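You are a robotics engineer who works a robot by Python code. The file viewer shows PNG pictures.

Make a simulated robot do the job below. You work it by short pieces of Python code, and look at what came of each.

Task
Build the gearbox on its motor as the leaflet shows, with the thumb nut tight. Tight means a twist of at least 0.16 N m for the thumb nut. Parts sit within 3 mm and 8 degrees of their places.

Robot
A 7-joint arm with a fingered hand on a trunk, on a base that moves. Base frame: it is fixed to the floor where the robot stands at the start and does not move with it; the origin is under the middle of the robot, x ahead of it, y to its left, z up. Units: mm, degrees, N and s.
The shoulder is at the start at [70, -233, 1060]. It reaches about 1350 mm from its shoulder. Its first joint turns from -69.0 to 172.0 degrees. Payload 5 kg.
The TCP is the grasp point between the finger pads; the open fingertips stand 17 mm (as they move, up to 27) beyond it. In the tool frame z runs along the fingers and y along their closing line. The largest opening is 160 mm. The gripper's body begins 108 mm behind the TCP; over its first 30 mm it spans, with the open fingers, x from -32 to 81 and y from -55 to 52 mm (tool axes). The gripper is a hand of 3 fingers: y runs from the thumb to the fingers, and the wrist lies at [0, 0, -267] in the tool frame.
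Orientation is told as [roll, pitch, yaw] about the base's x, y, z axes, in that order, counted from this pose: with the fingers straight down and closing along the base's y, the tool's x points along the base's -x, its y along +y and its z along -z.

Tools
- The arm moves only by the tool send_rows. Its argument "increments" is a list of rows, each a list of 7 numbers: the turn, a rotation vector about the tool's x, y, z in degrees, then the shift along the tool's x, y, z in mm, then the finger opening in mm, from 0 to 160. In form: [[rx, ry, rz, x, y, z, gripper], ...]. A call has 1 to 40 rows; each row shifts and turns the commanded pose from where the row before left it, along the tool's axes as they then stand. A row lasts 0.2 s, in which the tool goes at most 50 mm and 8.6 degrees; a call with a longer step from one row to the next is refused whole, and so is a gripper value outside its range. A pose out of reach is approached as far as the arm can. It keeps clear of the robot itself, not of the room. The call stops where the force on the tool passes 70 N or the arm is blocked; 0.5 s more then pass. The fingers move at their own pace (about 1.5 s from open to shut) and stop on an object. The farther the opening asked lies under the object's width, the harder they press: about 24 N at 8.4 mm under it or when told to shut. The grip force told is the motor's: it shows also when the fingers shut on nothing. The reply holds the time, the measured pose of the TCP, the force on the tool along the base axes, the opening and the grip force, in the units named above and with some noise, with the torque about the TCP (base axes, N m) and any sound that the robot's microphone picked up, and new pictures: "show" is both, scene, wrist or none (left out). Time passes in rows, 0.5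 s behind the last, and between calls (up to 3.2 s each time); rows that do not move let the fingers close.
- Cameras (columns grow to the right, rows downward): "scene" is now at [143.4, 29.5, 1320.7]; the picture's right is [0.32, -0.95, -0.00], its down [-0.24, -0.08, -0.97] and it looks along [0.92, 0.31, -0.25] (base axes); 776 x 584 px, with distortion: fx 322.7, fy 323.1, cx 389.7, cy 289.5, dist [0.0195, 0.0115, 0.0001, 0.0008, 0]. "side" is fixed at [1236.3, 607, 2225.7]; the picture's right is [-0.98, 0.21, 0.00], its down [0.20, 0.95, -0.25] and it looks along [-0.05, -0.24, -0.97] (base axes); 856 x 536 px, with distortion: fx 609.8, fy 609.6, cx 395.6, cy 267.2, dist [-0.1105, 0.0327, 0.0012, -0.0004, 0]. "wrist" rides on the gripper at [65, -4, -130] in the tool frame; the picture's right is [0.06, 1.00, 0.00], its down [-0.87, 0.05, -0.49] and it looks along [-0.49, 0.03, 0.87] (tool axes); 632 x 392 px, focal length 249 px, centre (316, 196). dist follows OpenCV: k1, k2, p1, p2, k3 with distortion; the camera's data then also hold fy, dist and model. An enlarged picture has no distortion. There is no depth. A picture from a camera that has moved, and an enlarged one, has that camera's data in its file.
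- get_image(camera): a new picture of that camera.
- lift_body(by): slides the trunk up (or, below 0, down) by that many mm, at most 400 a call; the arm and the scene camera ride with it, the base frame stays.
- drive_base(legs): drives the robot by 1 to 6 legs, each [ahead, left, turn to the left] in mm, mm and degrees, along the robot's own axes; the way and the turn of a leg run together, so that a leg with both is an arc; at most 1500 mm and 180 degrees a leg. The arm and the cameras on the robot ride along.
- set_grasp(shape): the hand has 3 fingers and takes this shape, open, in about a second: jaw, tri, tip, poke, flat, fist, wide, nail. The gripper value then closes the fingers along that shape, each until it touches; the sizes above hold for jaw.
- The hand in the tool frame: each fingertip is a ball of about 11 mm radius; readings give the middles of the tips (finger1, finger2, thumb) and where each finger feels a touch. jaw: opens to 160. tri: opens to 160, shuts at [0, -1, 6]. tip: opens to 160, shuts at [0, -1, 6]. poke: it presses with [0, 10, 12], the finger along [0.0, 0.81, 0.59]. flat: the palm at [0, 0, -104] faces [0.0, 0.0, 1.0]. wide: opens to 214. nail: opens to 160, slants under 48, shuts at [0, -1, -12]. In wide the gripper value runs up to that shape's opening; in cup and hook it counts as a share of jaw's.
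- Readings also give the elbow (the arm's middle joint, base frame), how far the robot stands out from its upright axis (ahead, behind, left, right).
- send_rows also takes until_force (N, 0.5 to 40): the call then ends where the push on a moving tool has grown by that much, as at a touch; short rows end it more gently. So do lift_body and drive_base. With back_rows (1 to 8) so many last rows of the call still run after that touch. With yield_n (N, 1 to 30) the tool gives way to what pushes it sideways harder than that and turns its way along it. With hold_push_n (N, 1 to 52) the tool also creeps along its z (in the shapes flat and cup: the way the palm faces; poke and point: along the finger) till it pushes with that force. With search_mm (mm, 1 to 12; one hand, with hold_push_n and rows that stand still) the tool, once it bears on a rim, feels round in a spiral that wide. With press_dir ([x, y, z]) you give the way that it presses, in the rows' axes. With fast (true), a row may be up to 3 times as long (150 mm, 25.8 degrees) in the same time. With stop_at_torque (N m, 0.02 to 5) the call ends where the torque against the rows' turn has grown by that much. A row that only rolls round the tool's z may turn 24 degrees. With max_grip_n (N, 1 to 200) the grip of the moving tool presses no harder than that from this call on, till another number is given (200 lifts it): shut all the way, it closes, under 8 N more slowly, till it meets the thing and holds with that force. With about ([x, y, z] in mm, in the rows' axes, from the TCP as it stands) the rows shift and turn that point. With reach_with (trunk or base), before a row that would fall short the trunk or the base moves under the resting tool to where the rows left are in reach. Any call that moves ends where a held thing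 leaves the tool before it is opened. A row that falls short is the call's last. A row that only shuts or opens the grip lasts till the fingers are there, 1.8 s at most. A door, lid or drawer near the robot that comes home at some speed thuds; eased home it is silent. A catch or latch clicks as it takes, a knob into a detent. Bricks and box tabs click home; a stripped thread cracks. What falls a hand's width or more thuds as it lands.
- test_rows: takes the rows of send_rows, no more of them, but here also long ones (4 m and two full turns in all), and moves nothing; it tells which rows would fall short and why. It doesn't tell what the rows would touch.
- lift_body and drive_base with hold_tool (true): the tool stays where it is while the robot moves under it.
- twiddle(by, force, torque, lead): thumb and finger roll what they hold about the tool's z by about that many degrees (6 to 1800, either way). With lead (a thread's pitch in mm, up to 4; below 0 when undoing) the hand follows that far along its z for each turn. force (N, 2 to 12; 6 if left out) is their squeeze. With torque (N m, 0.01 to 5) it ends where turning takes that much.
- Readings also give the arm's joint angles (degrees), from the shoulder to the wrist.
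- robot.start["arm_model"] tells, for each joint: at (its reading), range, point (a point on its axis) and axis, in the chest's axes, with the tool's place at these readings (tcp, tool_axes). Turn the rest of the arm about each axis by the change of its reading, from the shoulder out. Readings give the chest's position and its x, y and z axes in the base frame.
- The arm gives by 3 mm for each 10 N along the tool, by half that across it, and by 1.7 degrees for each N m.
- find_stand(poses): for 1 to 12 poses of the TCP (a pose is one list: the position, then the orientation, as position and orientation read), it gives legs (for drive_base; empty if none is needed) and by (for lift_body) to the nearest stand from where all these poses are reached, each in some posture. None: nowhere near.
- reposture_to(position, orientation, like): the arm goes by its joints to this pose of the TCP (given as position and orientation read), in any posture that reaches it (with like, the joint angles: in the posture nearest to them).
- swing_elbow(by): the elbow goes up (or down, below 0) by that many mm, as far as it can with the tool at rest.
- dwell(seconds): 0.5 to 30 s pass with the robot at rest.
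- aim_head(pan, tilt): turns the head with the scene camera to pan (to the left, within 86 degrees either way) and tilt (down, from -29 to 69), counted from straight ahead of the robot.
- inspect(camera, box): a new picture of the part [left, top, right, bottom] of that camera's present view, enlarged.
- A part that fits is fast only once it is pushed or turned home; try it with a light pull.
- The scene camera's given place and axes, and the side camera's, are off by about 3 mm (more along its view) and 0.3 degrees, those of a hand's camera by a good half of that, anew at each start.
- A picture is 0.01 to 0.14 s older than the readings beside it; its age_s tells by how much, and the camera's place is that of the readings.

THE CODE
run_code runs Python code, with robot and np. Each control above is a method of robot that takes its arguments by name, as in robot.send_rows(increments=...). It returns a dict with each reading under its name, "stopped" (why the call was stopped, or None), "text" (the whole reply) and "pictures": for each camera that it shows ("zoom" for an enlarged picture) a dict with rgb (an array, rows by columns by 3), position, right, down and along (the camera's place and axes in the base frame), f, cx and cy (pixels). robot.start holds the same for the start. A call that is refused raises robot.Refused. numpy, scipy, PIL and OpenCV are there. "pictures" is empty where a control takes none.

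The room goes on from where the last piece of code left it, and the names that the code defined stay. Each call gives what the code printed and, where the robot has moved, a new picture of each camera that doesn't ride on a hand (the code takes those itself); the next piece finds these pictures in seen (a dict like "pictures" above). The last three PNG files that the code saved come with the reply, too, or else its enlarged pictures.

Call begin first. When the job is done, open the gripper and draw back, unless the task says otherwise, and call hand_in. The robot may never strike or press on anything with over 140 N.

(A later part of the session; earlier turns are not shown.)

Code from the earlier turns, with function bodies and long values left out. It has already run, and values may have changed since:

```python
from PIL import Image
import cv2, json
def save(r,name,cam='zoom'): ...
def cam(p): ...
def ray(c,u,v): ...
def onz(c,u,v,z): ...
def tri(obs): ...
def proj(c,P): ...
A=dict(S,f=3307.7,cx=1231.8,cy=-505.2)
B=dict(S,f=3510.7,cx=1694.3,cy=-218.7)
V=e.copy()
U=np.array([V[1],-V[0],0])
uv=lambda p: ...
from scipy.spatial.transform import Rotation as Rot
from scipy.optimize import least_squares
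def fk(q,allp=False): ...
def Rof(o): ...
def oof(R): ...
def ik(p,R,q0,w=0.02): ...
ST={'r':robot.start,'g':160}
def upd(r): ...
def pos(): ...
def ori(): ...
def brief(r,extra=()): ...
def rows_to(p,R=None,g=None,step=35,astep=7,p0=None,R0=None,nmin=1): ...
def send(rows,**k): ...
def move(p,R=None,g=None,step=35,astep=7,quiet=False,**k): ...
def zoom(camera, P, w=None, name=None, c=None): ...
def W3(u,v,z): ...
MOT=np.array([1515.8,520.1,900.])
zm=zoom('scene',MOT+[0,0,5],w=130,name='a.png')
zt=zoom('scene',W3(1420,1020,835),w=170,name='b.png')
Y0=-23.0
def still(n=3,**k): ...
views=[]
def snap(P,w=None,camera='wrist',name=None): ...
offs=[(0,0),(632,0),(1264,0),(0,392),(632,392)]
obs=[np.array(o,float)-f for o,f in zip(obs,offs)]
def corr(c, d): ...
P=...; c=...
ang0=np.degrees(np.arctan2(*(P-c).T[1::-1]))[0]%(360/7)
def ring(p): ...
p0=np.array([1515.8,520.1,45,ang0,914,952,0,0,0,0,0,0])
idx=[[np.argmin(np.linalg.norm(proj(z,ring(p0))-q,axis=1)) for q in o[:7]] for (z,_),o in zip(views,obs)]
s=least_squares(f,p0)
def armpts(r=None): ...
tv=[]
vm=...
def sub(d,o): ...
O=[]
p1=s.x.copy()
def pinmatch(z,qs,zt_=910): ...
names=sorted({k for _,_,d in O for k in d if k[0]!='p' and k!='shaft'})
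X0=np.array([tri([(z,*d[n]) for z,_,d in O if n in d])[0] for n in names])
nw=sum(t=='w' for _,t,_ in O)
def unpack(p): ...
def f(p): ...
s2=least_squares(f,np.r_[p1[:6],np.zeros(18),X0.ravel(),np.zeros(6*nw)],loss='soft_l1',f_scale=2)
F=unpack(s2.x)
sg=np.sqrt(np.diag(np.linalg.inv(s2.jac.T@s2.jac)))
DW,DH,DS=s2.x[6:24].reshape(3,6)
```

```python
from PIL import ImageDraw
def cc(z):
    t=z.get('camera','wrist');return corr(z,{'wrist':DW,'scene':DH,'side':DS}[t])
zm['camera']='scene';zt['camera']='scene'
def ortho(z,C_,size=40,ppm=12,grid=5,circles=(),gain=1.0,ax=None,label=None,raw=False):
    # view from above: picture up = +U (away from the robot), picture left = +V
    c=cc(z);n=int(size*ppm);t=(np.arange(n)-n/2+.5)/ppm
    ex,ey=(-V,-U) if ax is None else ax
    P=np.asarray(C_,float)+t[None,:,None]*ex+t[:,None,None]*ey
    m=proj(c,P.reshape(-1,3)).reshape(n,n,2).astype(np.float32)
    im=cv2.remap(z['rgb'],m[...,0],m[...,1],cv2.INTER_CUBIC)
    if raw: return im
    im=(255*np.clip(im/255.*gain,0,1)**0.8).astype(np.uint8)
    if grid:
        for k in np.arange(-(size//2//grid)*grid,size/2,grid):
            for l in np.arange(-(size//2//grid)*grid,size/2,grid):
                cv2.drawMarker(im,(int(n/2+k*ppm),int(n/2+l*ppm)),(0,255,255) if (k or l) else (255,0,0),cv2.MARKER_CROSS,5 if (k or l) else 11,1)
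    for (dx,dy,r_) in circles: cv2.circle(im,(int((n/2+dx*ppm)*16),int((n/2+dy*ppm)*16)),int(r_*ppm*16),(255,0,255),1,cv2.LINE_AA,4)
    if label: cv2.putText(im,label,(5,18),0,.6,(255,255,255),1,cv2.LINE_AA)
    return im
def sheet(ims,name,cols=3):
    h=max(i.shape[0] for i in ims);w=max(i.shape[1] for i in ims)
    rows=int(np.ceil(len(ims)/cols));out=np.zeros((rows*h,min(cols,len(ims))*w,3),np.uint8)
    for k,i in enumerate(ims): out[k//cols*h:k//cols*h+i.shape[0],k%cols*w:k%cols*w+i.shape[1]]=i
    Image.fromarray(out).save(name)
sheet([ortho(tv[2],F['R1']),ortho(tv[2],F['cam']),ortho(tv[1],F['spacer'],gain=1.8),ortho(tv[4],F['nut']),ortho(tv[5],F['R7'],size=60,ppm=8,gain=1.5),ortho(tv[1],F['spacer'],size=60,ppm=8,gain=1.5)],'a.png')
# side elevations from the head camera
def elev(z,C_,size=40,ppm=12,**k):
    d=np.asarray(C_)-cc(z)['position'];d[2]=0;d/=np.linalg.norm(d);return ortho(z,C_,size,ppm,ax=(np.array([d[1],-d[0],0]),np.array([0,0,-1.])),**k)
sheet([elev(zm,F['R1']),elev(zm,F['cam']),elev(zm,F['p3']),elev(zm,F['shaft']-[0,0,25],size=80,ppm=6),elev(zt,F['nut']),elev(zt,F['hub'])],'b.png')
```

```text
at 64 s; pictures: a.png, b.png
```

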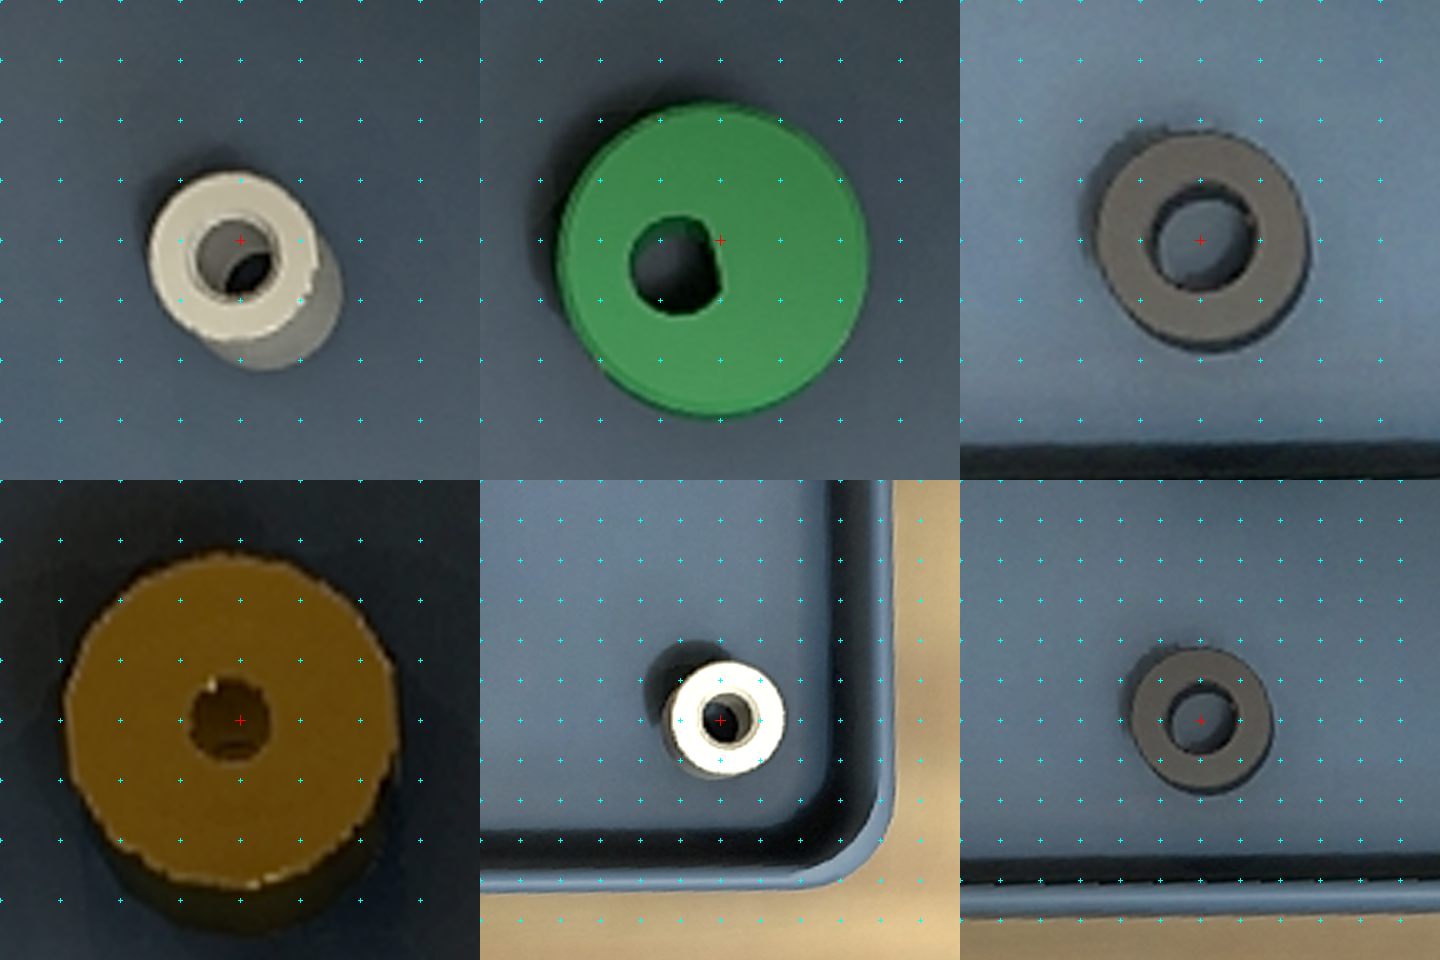

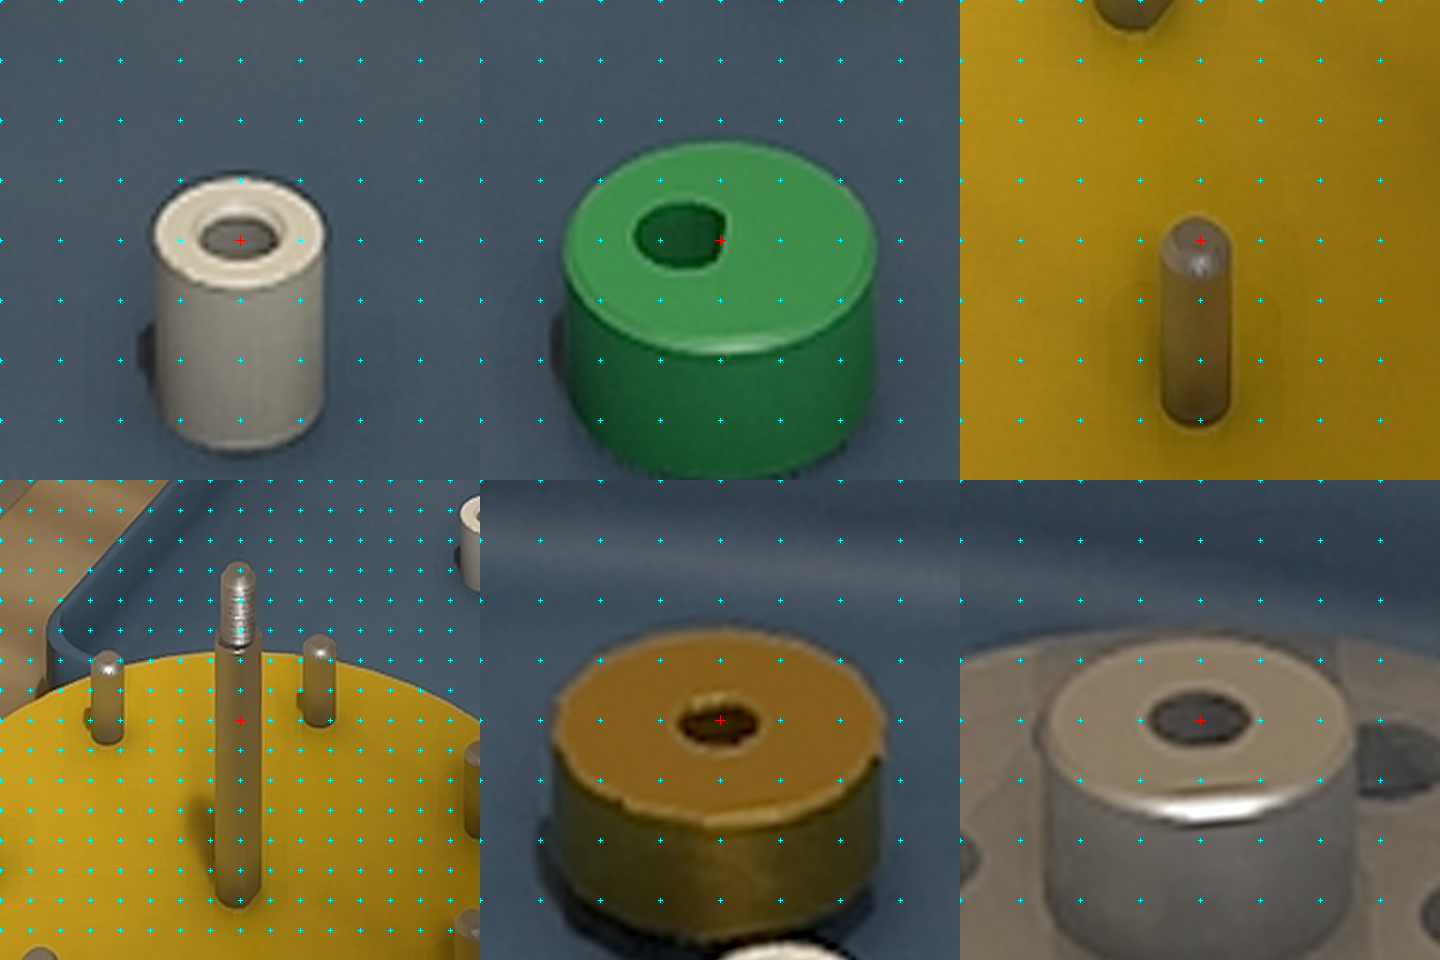

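```python
from scipy import ndimage as ndi
def findc(z,C_,radii,rng_=4,ppm=10,sat=12.,arc=None,signs=None,ax=None):
    # centre of concentric circles in the plane through C_; returns the 3D centre and a score
    ex,ey=(-V,-U) if ax is None else ax
    size=2*(max(radii)+rng_+2);im=ortho(z,C_,size,ppm,raw=True,ax=(ex,ey)).astype(np.float32)
    im=np.log(im+12)*60
    im=cv2.GaussianBlur(im,(0,0),1.3);gx=cv2.Sobel(im,cv2.CV_32F,1,0)/8*ppm;gy=cv2.Sobel(im,cv2.CV_32F,0,1)/8*ppm
    n=im.shape[0];k=int(rng_*ppm);t=np.arange(-k,k+1);X,Y=np.meshgrid(t+(n-1)/2,t+(n-1)/2);S_=np.zeros(X.shape);cnt=0
    for j,r_ in enumerate(radii):
        for a in np.linspace(0,2*np.pi,72,endpoint=False):
            ca,sa=np.cos(a),np.sin(a)
            if arc is not None and not arc(j,ca*ex+sa*ey): continue
            mx=(X+r_*ppm*ca).astype(np.float32);my=(Y+r_*ppm*sa).astype(np.float32)
            a1=cv2.remap(gx,mx,my,cv2.INTER_LINEAR);a2=cv2.remap(gy,mx,my,cv2.INTER_LINEAR)
            g=a1*ca+a2*sa;h=-a1*sa+a2*ca
            if signs is not None and signs[j]: g=np.maximum(signs[j]*g.mean(2),0);h=np.abs(h.mean(2))
            else: g=np.linalg.norm(g,axis=2)/1.7;h=np.linalg.norm(h,axis=2)/1.7
            g=np.maximum(g-h,0);S_+=g/(g+sat*3);cnt+=1
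    i,j=np.unravel_index(np.argmax(S_),S_.shape)
    return np.asarray(C_,float)+ex*t[j]/ppm+ey*t[i]/ppm,S_.max()/cnt
for n_,z in [('R1',tv[2]),('R2',tv[2]),('R3',tv[2]),('R7',tv[5]),('R5',tv[4])]:
    c,sco=findc(z,F[n_],[6.9,3.4],signs=[-1,1]);print(n_,c-F[n_],sco)
def settle(p,R=None,tol=.35,atol=.25,n=4,quiet=False):
    R=ori() if R is None else R
    for i in range(n):
        e=np.asarray(p)-pos();a=np.degrees(Rot.from_matrix(ori().T@R).magnitude())
        if np.linalg.norm(e)<tol and a<atol: break
        r=send(rows_to(p,R)+[[0,0,0,0,0,0,ST['g']]]*1)
    if not quiet: print('settled',i,'err',pos()-p,ST['r']['orientation'])
    return ST['r']
def go(p,yaw=None,g=None,step=25,fine=True,**k):
    R=ori() if yaw is None else Rof([0,0,yaw])
    r=move(p,R,g=g,step=step,astep=8,quiet=True)
    if r['stopped']: return r
    r=still(1)
    return settle(p,R,**k) if fine else r
def down(d,f=3,step=2,**k):
    n=int(np.ceil(d/step));R=ori();v=R.T@np.array([0,0,-d/n])
    return send([[0,0,0,*map(float,v),ST['g']]]*n,until_force=f,**k)
def up(d,step=8,g=None,**k):
    n=int(np.ceil(abs(d)/step));R=ori();v=R.T@np.array([0,0,d/n])
    return send([[0,0,0,*map(float,v),ST['g'] if g is None else g]]*n,**k)
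go(W3(1420,1030,900),Y0,g=20,fine=False)
go(W3(1420,1030,856),Y0,g=20)
r=down(20,f=2.5,step=1); print(r['text'])
r=still(3); brief(r,['mean force','fingertips'])
z=snap(pos()-[0,0,5],camera='scene',w=100,name='a.png')
z2=snap(pos()-[0,0,5],w=160,name='b.png')
```

```text
R1 [-1.18  1.05  0.  ] 0.6280581207750063
R2 [-1.63  1.02  0.  ] 0.5420897897923767
R3 [-1.54  0.98  0.  ] 0.4871239082175795
R7 [-0.17 -0.91  0.  ] 0.6931414008422049
R5 [0.37 0.6  0.  ] 0.5956382981624307
settled 3 err [ 0.18  0.13 -0.8 ] [-0.4, 0.1, -22.9]
time_s: 72.7
position: [1709.5, 391.6, 843.3]
orientation: [-0.4, 0.1, -22.9]
contact_force: [0.5, 0.0, 1.8]
torque: [0.02, -0.02, 0.0]
opening: 20.9
gripper_force: 0.0
shape: tip
fingertips: [[16.1, 20.0, 5.5], [-15.3, 20.2, 5.6], [0.3, -22.0, 4.5]]
touch: [-, -, [-1.4, -24.7, 18.1]]
joint angles: [120.3, -9.5, -122.1, 73.6, -62.3, 38.5, 83.4]
elbow: [1334.7, 172.8, 1317.4]
joints allow a turn about the tool's z of: [100.0, -120.0]
trunk travel left (down, up): [-450.0, 490.0]
robot x, y, heading: [873.9, 494.2, -23.6]
stands out: [866.0, 280.0, 310.0, 313.0]
chest position: [876.9, 491.7, 1059.3]
chest axes: [[0.9176, -0.3974, -0.005], [0.3974, 0.9176, 0.0005], [0.0043, -0.0024, 1.0]]
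head pan, tilt: [26.1, 38.0]
stopped in row 16: the force on the tool changed by as much as was asked; the commanded pose now lies on the row's line, as far along as the tool got
time_s=73.3 | position=[1709.8, 392.3, 843.4] | orientation=[-0.4, 0.1, -22.9] | contact_force=[0.0, -0.5, -0.3] | torque=[0.0, -0.02, -0.02] | opening=20.9 | gripper_force=0.0 | stopped=None | mean force=[-0.17, -0.06, 0.56] | fingertips=[[16.1, 20.0, 5.5], [-15.3, 20.2, 5.6], [0.3, -22.0, 4.5]]
at 73 s; pictures: scene, side, a.png, b.png
```

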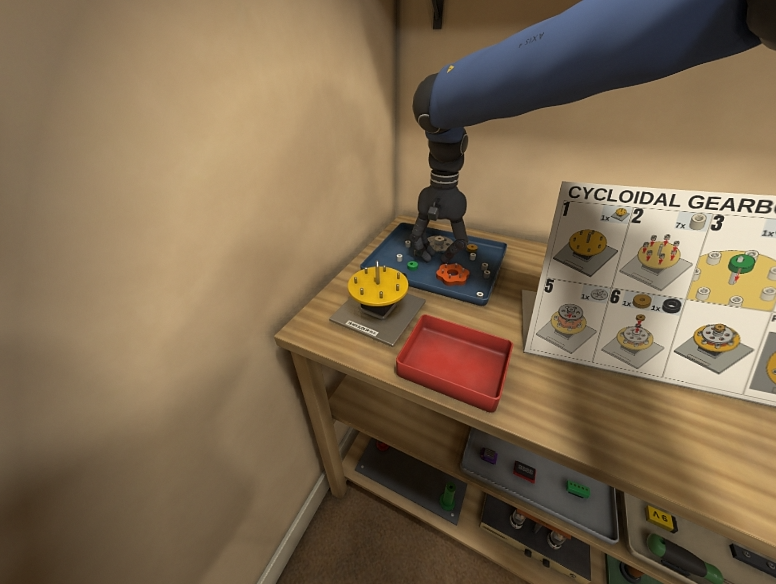

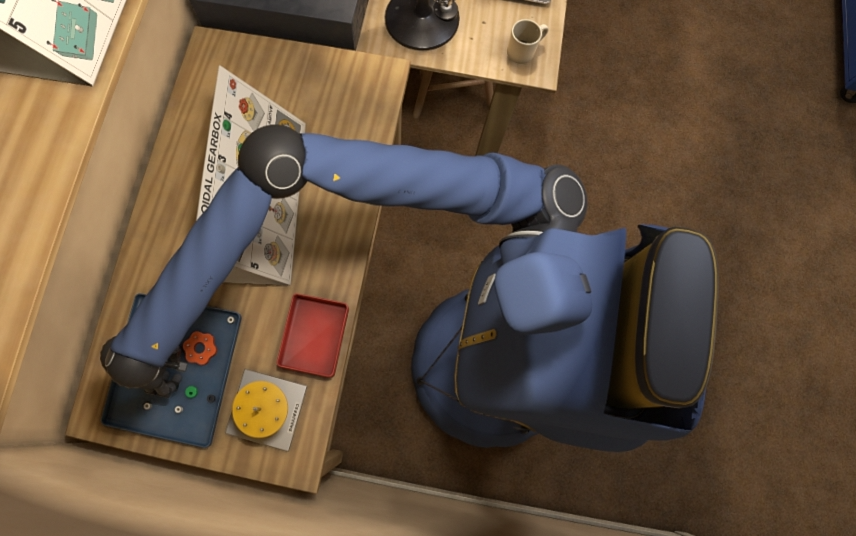

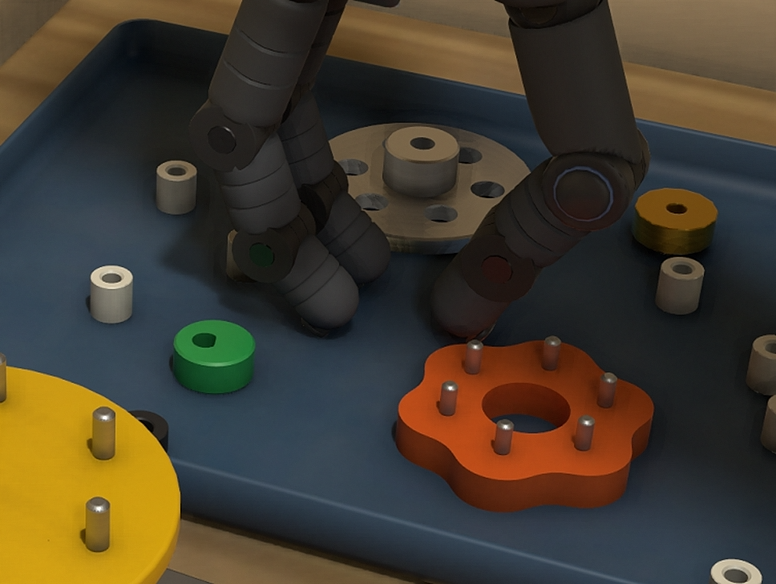

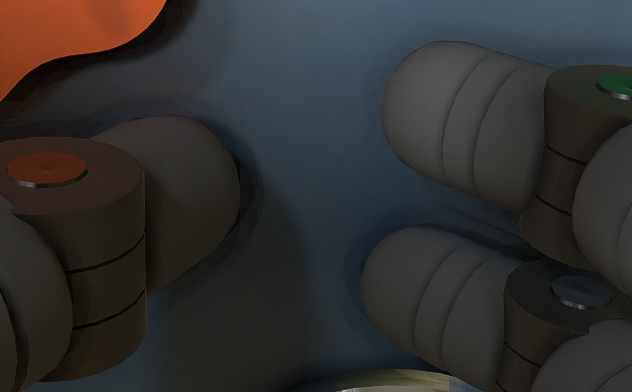

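```python
up(30)
f_old=f
def f2(p):
    F_=unpack(p);return np.r_[f_old(p),(np.mean([F_[f'R{i}'][2] for i in range(1,8)])-839.1)/.3]
s3=least_squares(f2,s2.x,loss='soft_l1',f_scale=2)
F=unpack(s3.x);print(s3.x[:6]);print(s3.x[6:24].reshape(3,6));DW,DH,DS=s3.x[6:24].reshape(3,6)
for k in ['R1','cam','hub','nut','spacer','d0']: print(k,F[k])
def totool(P,z=None): 
    return (ori().T@(np.asarray(P)-pos())) if z is None else z['R'].T@(np.asarray(P)-z['tcp'])
def fromtool(q): return pos()+ori()@np.asarray(q,float)
def tcp_for(P,yaw,off): return np.asarray(P,float)-Rof([0,0,yaw])@np.asarray(off,float)
yaw=Y0
go(tcp_for(F['R1'],yaw,[0,3,34]),yaw,g=26)
z=snap(F['R1'],w=120); c,sco=findc(z,F['R1'],[6.9,3.4],signs=[-1,1]); print(c-F['R1'],sco,totool(c))
im0=ortho(z,c,circles=[(0,0,7)])
tgt=tcp_for(c,yaw,[0,3,0]);tgt[2]=848
go(tgt,yaw)
r=down(8,f=2,step=1); brief(r,['touch'])
z1=snap(F['R1'],w=120)
r=send([[0,0,0,0,0,0,0]]*1,max_grip_n=6); r=still(4); print(r['text'])
z2=snap(F['R1'],w=120); z3=snap(F['R1'],camera='scene',w=70)
sheet([im0,z1['rgb'],z2['rgb'],z3['rgb']],'a.png',2)
```

```text
[1517.48  525.35   44.02   37.81  910.65  951.02]
[[ 0.89  0.66 -1.98 -0.17  0.22 -0.19]
 [-2.01 -1.99  0.34 -0.14 -0.03  0.24]
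 [-2.12  2.46  0.76 -0.11  0.03 -0.04]]
R1 [1712.15  486.48  839.05]
cam [1678.21  453.07  837.73]
hub [1793.51  379.19  845.57]
nut [1762.81  294.48  839.48]
spacer [1635.18  476.67  838.88]
d0 [1622.81  367.61  846.63]
settled 3 err [-0.48 -0.12  0.25] [0.0, -0.2, -22.9]
[ 0.75 -0.54  0.  ] 0.5304106474077168 [-1.18  3.1  34.25]
settled 2 err [-0.23  0.12 -0.2 ] [0.1, 0.1, -22.9]
time_s=83.6 | position=[1711.5, 482.5, 841.0] | orientation=[0.0, 0.1, -22.9] | contact_force=[-0.1, 0.9, 2.3] | torque=[0.0, 0.01, -0.02] | opening=26.5 | gripper_force=0.0 | stopped=stopped in row 8: the force on the tool changed by as much as was asked; the commanded pose now lies on the row's line, as far along as the tool got | touch=[None, None, [-2.4, -28.0, 17.8]]
time_s: 86.0
position: [1711.5, 482.5, 840.8]
orientation: [0.1, 0.1, -22.9]
contact_force: [0.3, 0.3, 0.5]
mean force: [0.03, 0.04, 0.31]
torque: [-0.02, 0.02, -0.03]
opening: 1.4
gripper_force: 3.9
shape: tip
fingertips: [[15.1, 9.0, 6.3], [-15.1, 10.2, 6.6], [-0.7, -11.1, 3.7]]
touch: [[5.6, 6.5, 5.7], [-8.2, 7.4, 6.8], [0.3, -1.3, 5.6]]
joint angles: [119.8, -16.1, -119.6, 69.1, -63.5, 39.8, 86.6]
elbow: [1349.7, 236.6, 1307.6]
joints allow a turn about the tool's z of: [90.0, -70.0]
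trunk travel left (down, up): [-449.0, 491.0]
robot x, y, heading: [873.9, 494.2, -23.6]
stands out: [830.0, 280.0, 386.0, 319.0]
chest position: [875.4, 491.6, 1057.3]
chest axes: [[0.9176, -0.3974, -0.0048], [0.3974, 0.9176, 0.0], [0.0044, -0.0019, 1.0]]
head pan, tilt: [26.1, 38.0]
at 86 s; pictures: scene, side, a.png
```

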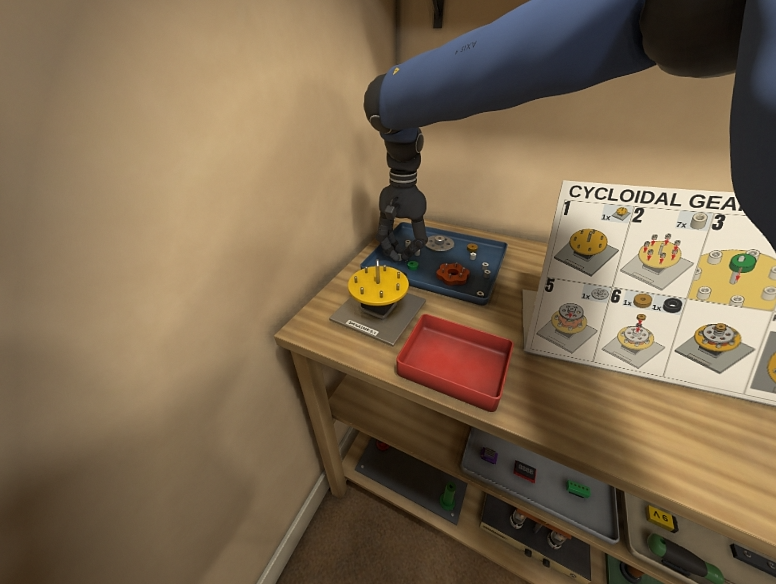

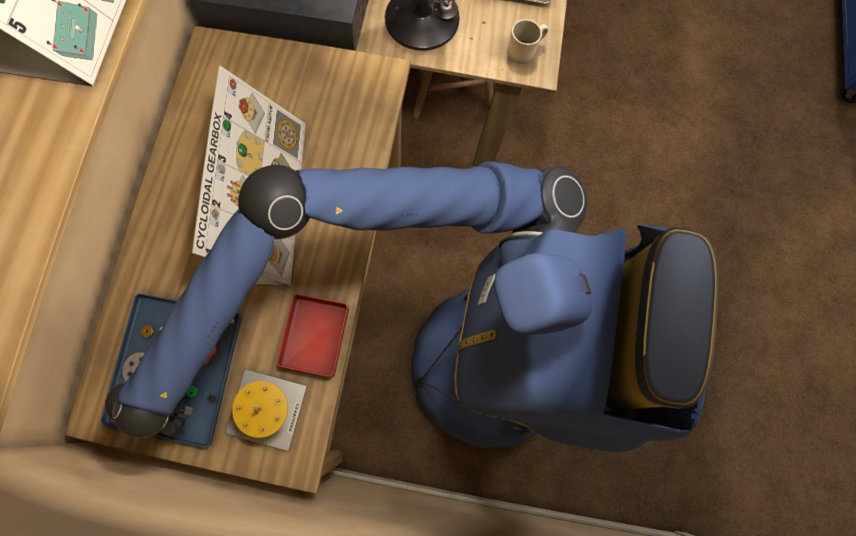

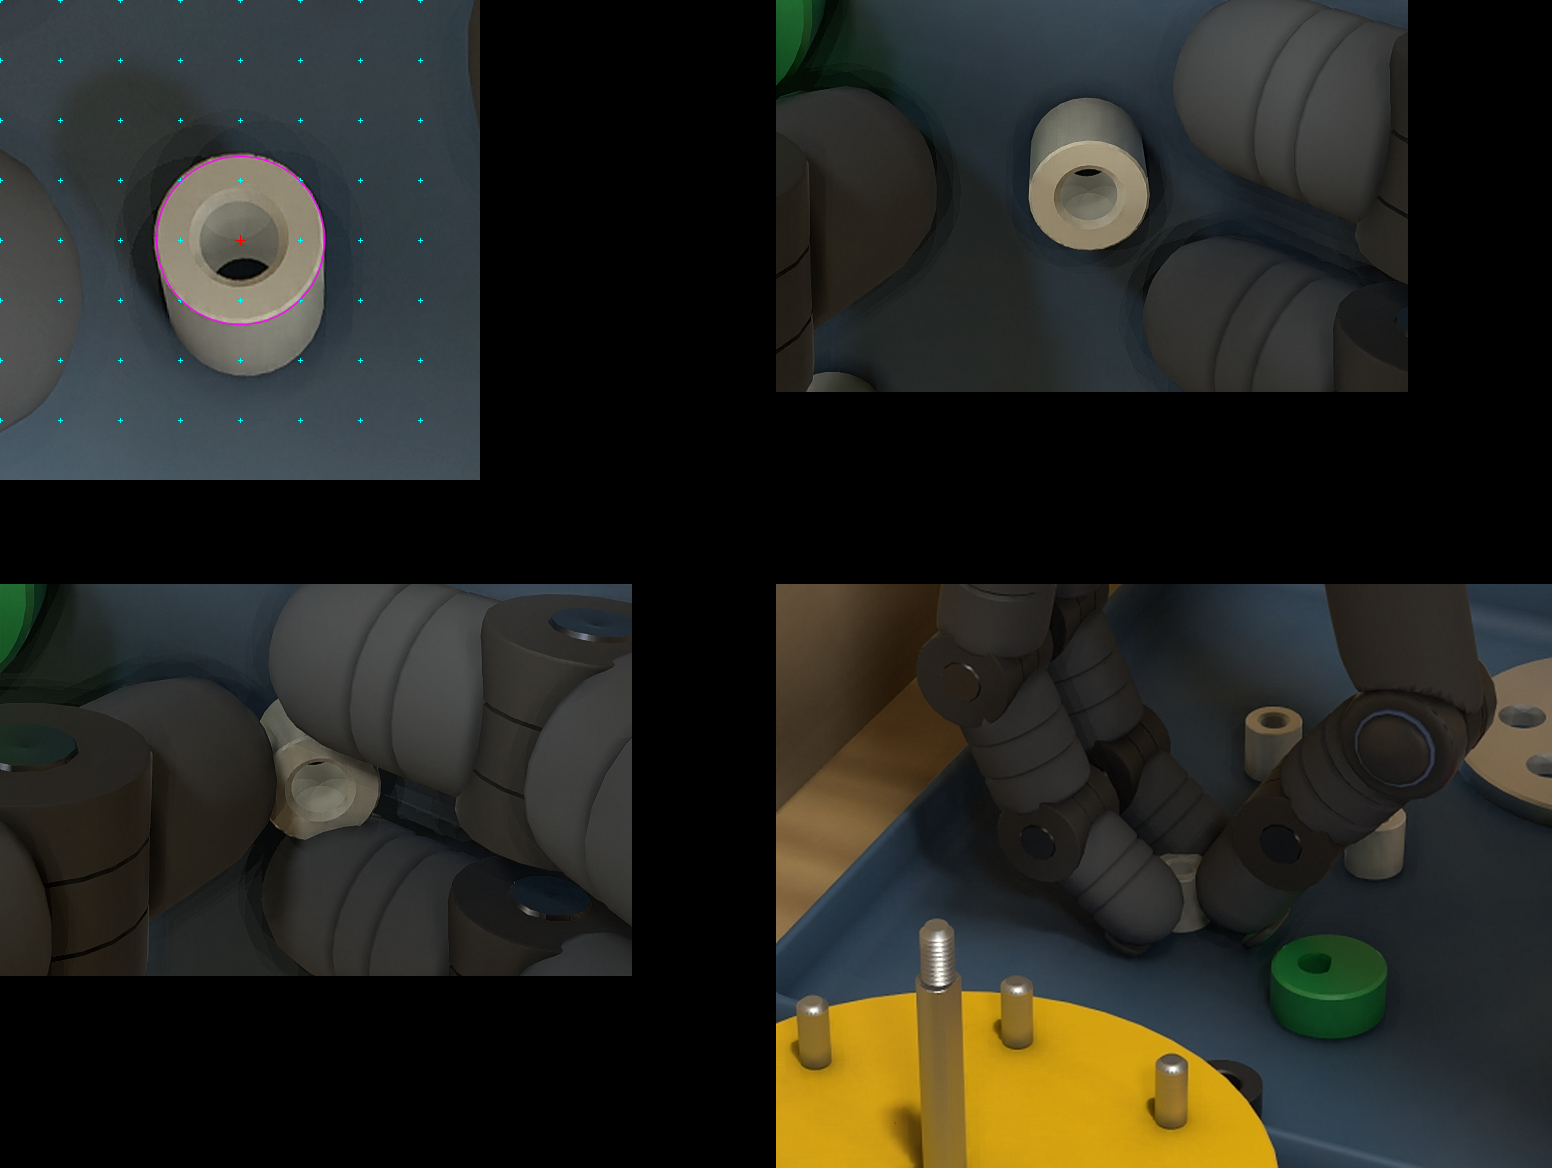

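```python
def held(zt_,radii,guess=(0,3),signs=None,w=110,rng_=4,arc=None):
    P=fromtool([guess[0],guess[1],zt_]);z=snap(P,w=w);R=ori()
    c,sco=findc(z,P,radii,signs=signs,rng_=rng_,arc=arc,ax=(-R[:,1],-R[:,0]))
    return totool(c),sco,z,ortho(z,c,size=max(30,2*max(radii)+10),ppm=12,circles=[(0,0,r_) for r_ in radii],ax=(-R[:,1],-R[:,0]),gain=1.4)
h0,sco,z,i0=held(3.8,[7,4.1,3.3]);print(h0,sco)
r=up(24,step=6); r=up(100,step=25); brief(r,['touch'])
h1,sco,z,i1=held(3.8,[7,4.1,3.3]);print(h1,sco)
yaw=12
P=F['p3']
tgt=tcp_for(P,yaw,[h1[0],h1[1],0])
go([tgt[0],tgt[1],985],yaw,fine=False)
go([tgt[0],tgt[1],P[2]+17.8+8],yaw)
h2,sco,z,i2=held(3.8,[7,4.1,3.3]);print(h2,sco); brief(ST['r'],['touch'])
zw=snap(F['shaft']-[0,0,40],w=330); zs=snap(P+[0,0,8],camera='scene',w=70)
sheet([i0,i1,i2],'a.png');sheet([zw['rgb'],zs['rgb']],'b.png')
```

```text
[-2.3  5.9  3.8] 0.282309643355648
time_s=88.5 | position=[1712.5, 482.2, 966.0] | orientation=[0.1, 0.1, -22.9] | contact_force=[0.2, -0.1, -0.8] | torque=[0.01, 0.0, 0.01] | opening=1.4 | gripper_force=4.3 | stopped=None | touch=[[5.3, 7.1, 6.0], [-6.6, 7.5, 5.3], [0.0, -1.2, 4.7]]
[-1.2  5.9  3.8] 0.293621439617355
settled 3 err [-1.6  -1.1   1.75] [-0.1, 0.1, 11.8]
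[0.2 6.3 3.8] 0.29631398076093346
time_s=95.4 | position=[1472.9, 509.0, 938.2] | orientation=[-0.1, 0.1, 11.8] | contact_force=[-0.1, 0.0, -0.2] | torque=[-0.04, -0.01, 0.01] | opening=0.0 | gripper_force=4.3 | stopped=None | touch=[[6.0, 6.6, 5.1], [-6.8, 7.2, 6.3], [-0.4, -1.1, 5.7]]
at 95 s; pictures: scene, side, a.png, b.png
```

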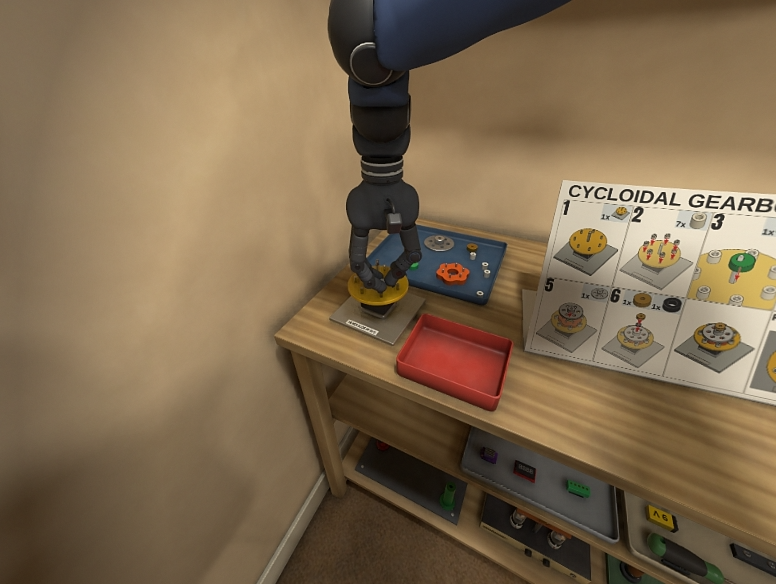

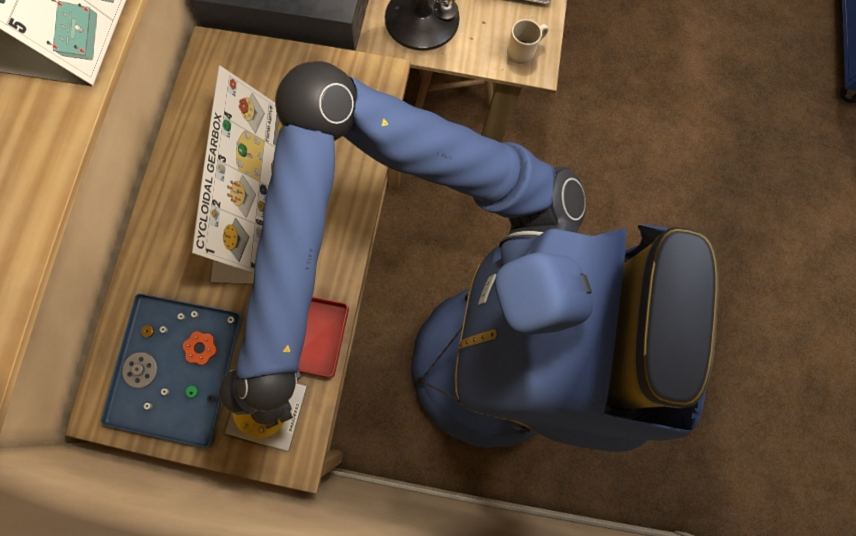

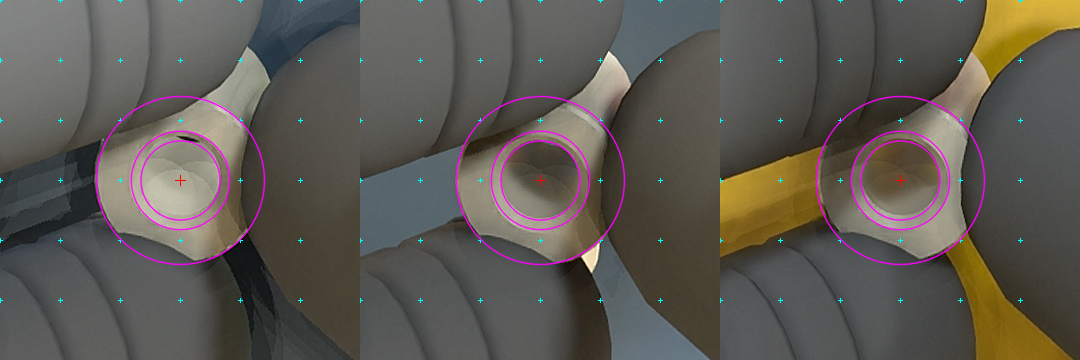

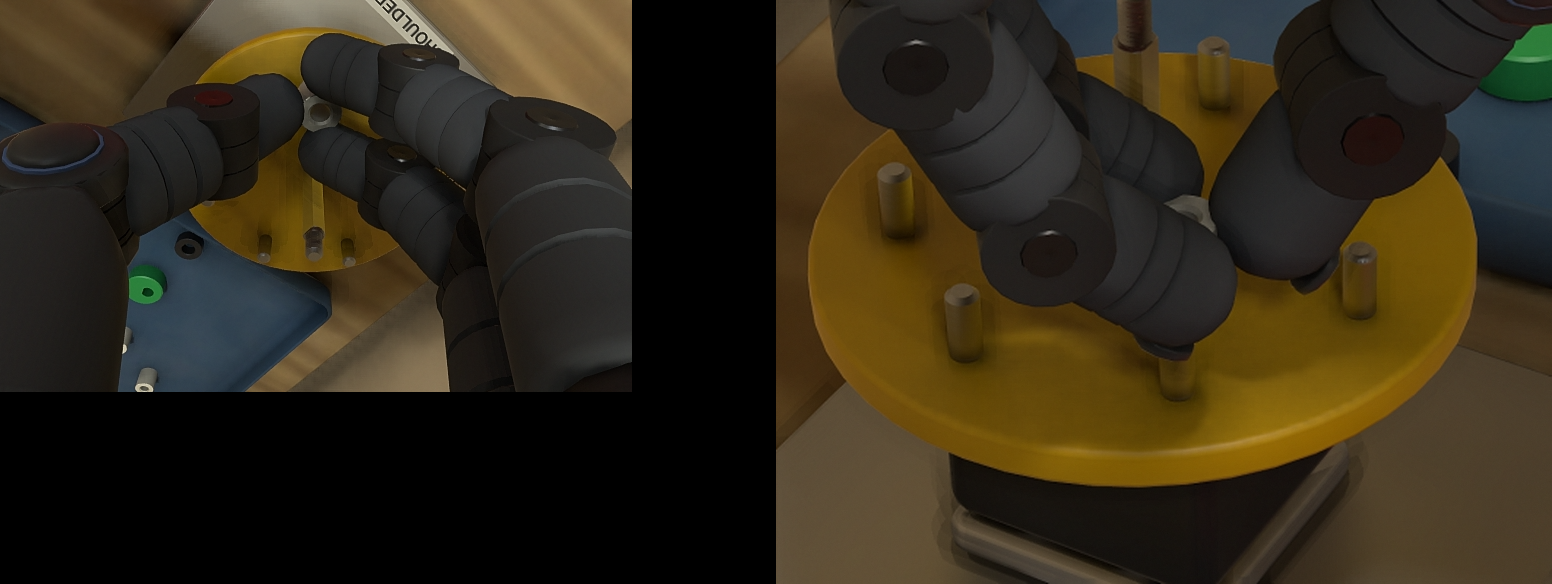

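```python
for i in range(3):
    r=still(2); print(r['position'],r['orientation'],r['joint angles'],r['chest position'])
R=Rof([0,0,-22])
r=move(pos()+[0,0,5],R,astep=6)
for i in range(4):
    r=still(1); print(r['position'],r['orientation'],r['joint angles'],r['chest position'])
h2,sco,z,i2=held(3.8,[7,4.1,3.3]);print(h2,sco); brief(ST['r'],['touch','fingertips'])
zs=snap(fromtool([0,5,10]),camera='scene',w=60)
sheet([i2,elev(zs,fromtool([0,5,10]),size=50,ppm=12,gain=1.6)],'a.png')
```

```text
[1473.1, 509.0, 938.1] [-0.1, 0.1, 11.8] [133.1, -3.2, -105.6, 105.4, -59.9, 36.5, 77.3] [875.1, 491.3, 1057.7]
[1473.1, 509.0, 938.1] [-0.1, 0.1, 11.8] [133.1, -3.2, -105.6, 105.4, -59.9, 36.5, 77.3] [875.1, 491.3, 1057.7]
[1473.1, 509.0, 938.1] [-0.1, 0.1, 11.8] [133.1, -3.2, -105.6, 105.4, -59.9, 36.5, 77.3] [875.1, 491.3, 1057.7]
time_s=98.6 | position=[1474.4, 509.2, 942.0] | orientation=[0.0, 0.2, -21.9] | contact_force=[0.4, -1.6, 0.0] | torque=[0.01, -0.01, 0.02] | opening=0.0 | gripper_force=4.2 | stopped=None
[1474.2, 509.3, 942.0] [-0.1, 0.2, -21.9] [129.8, -2.5, -101.8, 104.7, -65.7, 34.8, 109.2] [874.0, 491.1, 1058.4]
[1474.3, 509.2, 941.9] [-0.1, 0.2, -21.9] [129.8, -2.5, -101.8, 104.7, -65.7, 34.8, 109.2] [874.0, 491.0, 1058.4]
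[1474.3, 509.2, 941.9] [-0.1, 0.2, -21.9] [129.8, -2.5, -101.8, 104.7, -65.7, 34.8, 109.2] [874.0, 491.0, 1058.4]
[1474.3, 509.2, 941.9] [-0.1, 0.2, -21.9] [129.8, -2.5, -101.8, 104.7, -65.7, 34.8, 109.2] [874.0, 491.0, 1058.4]
[-0.3  7.   3.8] 0.30136415098339675
time_s=99.7 | position=[1474.3, 509.2, 941.9] | orientation=[-0.1, 0.2, -21.9] | contact_force=[0.3, -0.4, -0.1] | torque=[0.01, -0.02, 0.0] | opening=0.0 | gripper_force=4.3 | stopped=None | touch=[[6.2, 6.2, 5.9], [-6.6, 6.9, 5.8], [1.1, -1.4, 6.2]] | fingertips=[[15.1, 9.0, 6.3], [-15.1, 10.2, 6.6], [-0.7, -11.1, 3.7]]
at 100 s; pictures: scene, side, a.png
```

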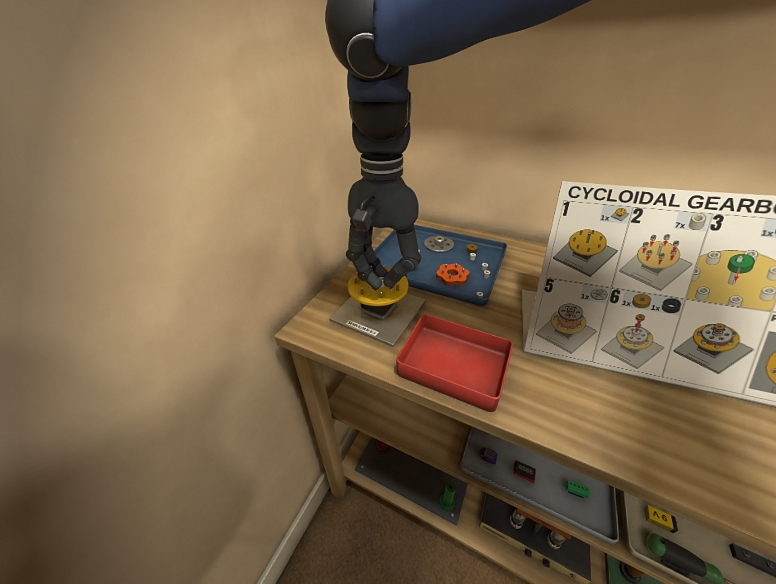

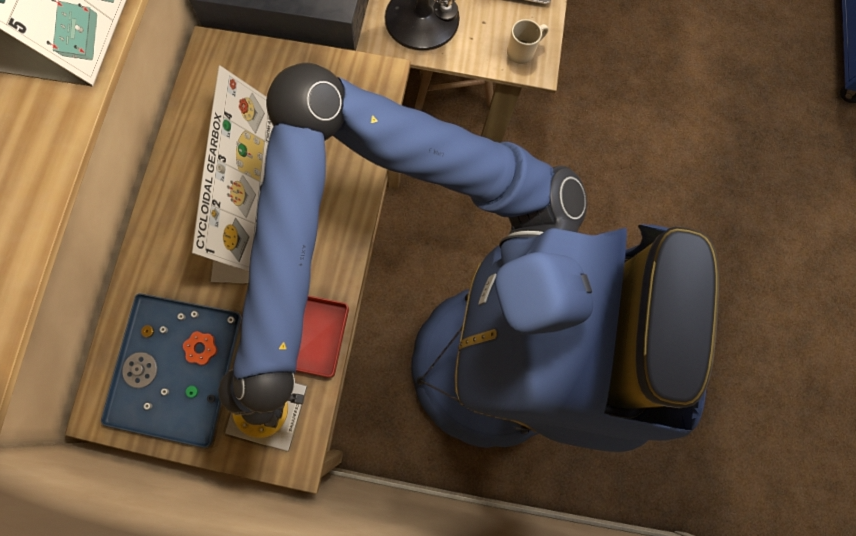

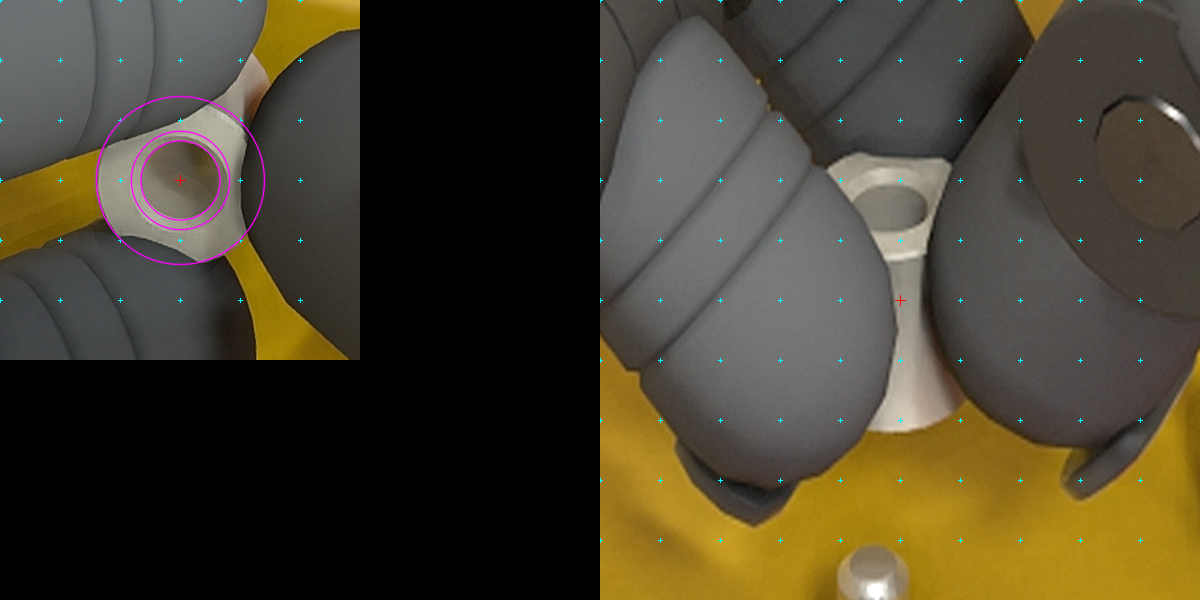

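```python
def camtool(z):
    return totool(z['position'],z), z['R'].T@z['right'], z['R'].T@z['along']
np.set_printoptions(precision=4)
for zz in [v[0] for v in views]+tv+[z1,z2,zw,z]:
    print(*camtool(zz), zz['f'],zz['cx'],zz['cy'])
np.set_printoptions(precision=2)
P=[0,5,4]
sheet([ortho(zz,zz['tcp']+zz['R']@np.array(P),size=50,ppm=10,ax=(-zz['R'][:,1],-zz['R'][:,0]),gain=1.5) for zz in [z2,zw,z]],'a.png')
```

```text
[  63.9593   -1.5852 -129.927 ] [0.0629 0.9979 0.0011] [-0.4919  0.03    0.8701] 625.1 321.0 336.7
[  65.144    -1.9867 -132.0032] [ 0.0618  0.9982 -0.0007] [-0.488   0.0308  0.8724] 628.9 321.1 318.6
[  63.8425   -5.4209 -130.5   ] [0.0613 0.9981 0.001 ] [-0.4912  0.0292  0.8706] 628.9 313.5 336.3
[  65.5626   -5.275  -129.8742] [ 0.0646  0.9979 -0.001 ] [-0.4891  0.0325  0.8717] 628.9 308.4 326.2
[  65.848    -3.8552 -130.1221] [ 0.0627  0.998  -0.0009] [-0.4895  0.0315  0.8714] 628.9 323.6 326.2
[  65.5715   -4.5909 -130.5778] [0.0602 0.9982 0.0003] [-0.4902  0.0292  0.8712] 524.1 316.0 379.3
[  64.8259   -4.1193 -131.0342] [0.0639 0.9979 0.    ] [-0.4883  0.0312  0.8721] 524.1 316.0 356.1
[  66.4908   -2.8675 -129.7009] [ 0.0592  0.9982 -0.0005] [-0.4897  0.0293  0.8714] 524.1 316.0 339.3
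[  64.1876   -3.1771 -130.6714] [0.0619 0.9981 0.001 ] [-0.4915  0.0296  0.8704] 524.1 311.8 343.5
[  63.1914   -2.2037 -130.6766] [0.0605 0.9982 0.0001] [-0.4934  0.0298  0.8692] 524.1 313.9 345.6
[  63.4973   -4.273  -129.6622] [0.0618 0.9981 0.0023] [-0.4889  0.0283  0.8719] 524.1 318.1 354.0
[  64.4742   -3.9065 -132.2877] [ 0.0624  0.9981 -0.001 ] [-0.4905  0.0316  0.8708] 1300.3 284.6 287.5
[  64.5274   -3.8066 -132.2944] [0.0624 0.998  0.0003] [-0.4905  0.0305  0.8709] 1310.2 284.4 285.5
[  65.5267   -3.7475 -129.8795] [ 0.0615  0.9981 -0.0013] [-0.4903  0.0314  0.8711] 475.7 306.4 143.4
[  65.689    -2.8482 -131.2667] [0.0606 0.9981 0.0001] [-0.4914  0.0298  0.8703] 1429.3 298.8 282.2
at 100 s; pictures: a.png
```

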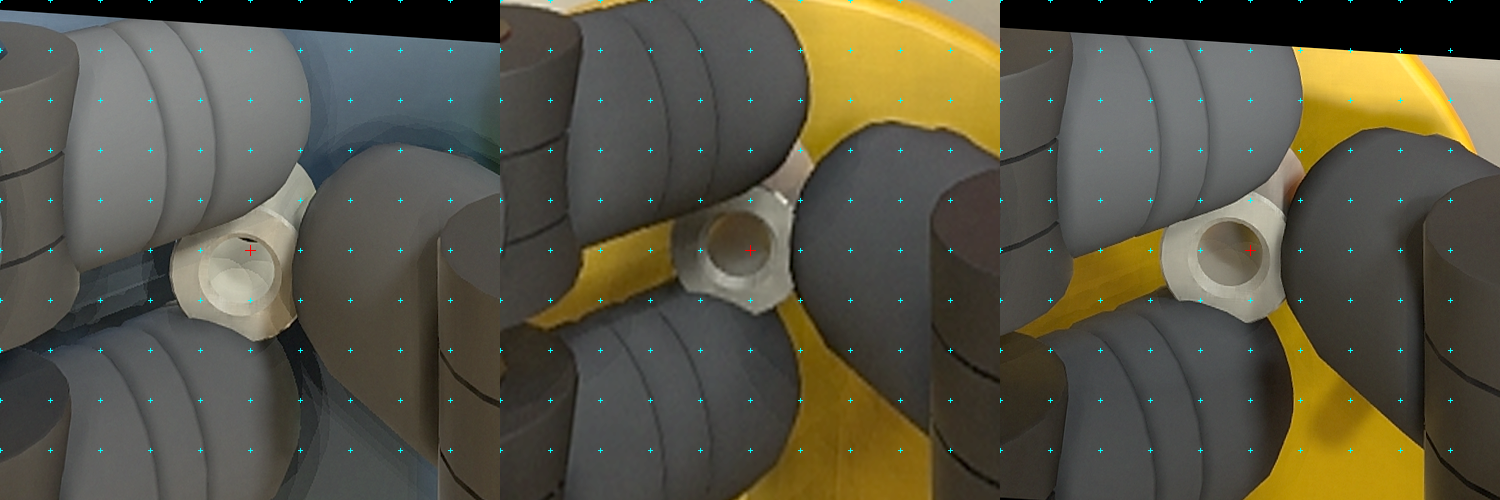

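```python
allz=[v[0] for v in views]+tv+[z1,zw,z]
CP=np.mean([camtool(q)[0] for q in allz],0)
def Mof(c):
    M=np.array([c['right'],c['down'],c['along']],float).T;uu,_,vv=np.linalg.svd(M);return uu@vv
CM=Rot.from_matrix([q['R'].T@Mof(q) for q in allz]).mean().as_matrix();print(CP,CM)
def toolof(c):
    R=Mof(c)@CM.T;return np.array(c['position'])-R@CP,R
def shift(d,n=1,hold=1,**k):
    R=ori();v=R.T@np.asarray(d,float)/n
    return send([[0,0,0,*map(float,v),ST['g']]]*n+[[0,0,0,0,0,0,ST['g']]]*hold,**k)
cum=np.zeros(3);p00=None
for d in [[0,0,0],[0,0,5],[3,0,0],[1,0,0],[.5,0,0],[-.5,0,0],[-1,0,0],[-3,0,0],[0,3,0],[0,-1,0],[0,-2,0],[0,0,-1],[0,0,-4]]:
    r=shift(d);cum+=d
    zz=snap(F['R3'],w=150);pc,Rc=toolof(zz)
    c,sco=findc(zz,F['cam'],[12.7]) if False else findc(zz,F['R3'],[6.9,3.4],signs=[-1,1],rng_=5)
    if p00 is None: p00=(pos(),pc)
    print(cum,'tcp',pos()-p00[0]-cum,'cam',pc-p00[1]-cum,oof(Rc),'R3',c-F['R3'],round(sco,2))
Image.fromarray(zz['rgb']).save('a.png')
```

```text
[  64.84   -3.56 -130.58] [[ 0.06 -0.87 -0.49]
 [ 1.    0.05  0.03]
 [ 0.   -0.49  0.87]]
[0. 0. 0.] tcp [0. 0. 0.] cam [0. 0. 0.] [ -0.1    0.12 -21.97] R3 [ 3.15 -0.26  0.  ] 0.41
[0. 0. 5.] tcp [-1.9  0.5 -0.1] cam [ 0.06 -1.19  0.42] [ -0.23   0.01 -21.89] R3 [ 4.99 -1.04  0.  ] 0.41
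[3. 0. 5.] tcp [-0.2  0.2  0.4] cam [ 0.84 -1.28 -0.38] [ -0.1    0.11 -21.94] R3 [ 4.18 -0.91  0.  ] 0.43
[4. 0. 5.] tcp [-1.1  1.5 -0.1] cam [1.07 1.83 0.01] [ -0.05   0.03 -21.86] R3 [5.53 1.23 0.  ] 0.41
[4.5 0.  5. ] tcp [0.1 0.3 0.3] cam [-0.94 -1.18 -0.88] [ -0.11   0.2  -21.89] R3 [ 0.46 -0.96  0.  ] 0.44
[4. 0. 5.] tcp [-0.8  0.8  1.3] cam [-1.26 -0.31  1.35] [ -0.19   0.07 -21.93] R3 [ 2.26 -1.07  0.  ] 0.41
[3. 0. 5.] tcp [-0.2  0.7  1.3] cam [-0.58 -0.4   1.34] [ -0.19   0.08 -21.93] R3 [ 2.42 -0.7   0.  ] 0.42
[0. 0. 5.] tcp [-0.1  1.2  1.7] cam [-0.79  1.34  1.  ] [ -0.12   0.12 -21.87] R3 [1.76 0.56 0.  ] 0.41
[0. 3. 5.] tcp [-1.   0.1  0.9] cam [ 0.56  0.68 -0.72] [ -0.1    0.05 -21.92] R3 [ 2.97 -0.18  0.  ] 0.44
[0. 2. 5.] tcp [-0.6  1.1  1. ] cam [ 0.92  0.06 -0.11] [ -0.05   0.04 -21.93] R3 [ 3.49 -0.73  0.  ] 0.42
[0. 0. 5.] tcp [0.3 0.2 1.2] cam [-0.06  0.67 -0.59] [ -0.06   0.12 -21.96] R3 [ 1.47 -0.63  0.  ] 0.44
[0. 0. 4.] tcp [0.4 1.3 0.9] cam [ 0.79 -0.08  0.15] [ -0.08   0.17 -22.03] R3 [ 1.88 -0.69  0.  ] 0.42
[0. 0. 0.] tcp [ 0.5  1.2 -0.3] cam [-0.09  0.99 -0.69] [ -0.14   0.12 -21.89] R3 [1.64 1.04 0.  ] 0.42
at 107 s; pictures: scene, side, a.png
```

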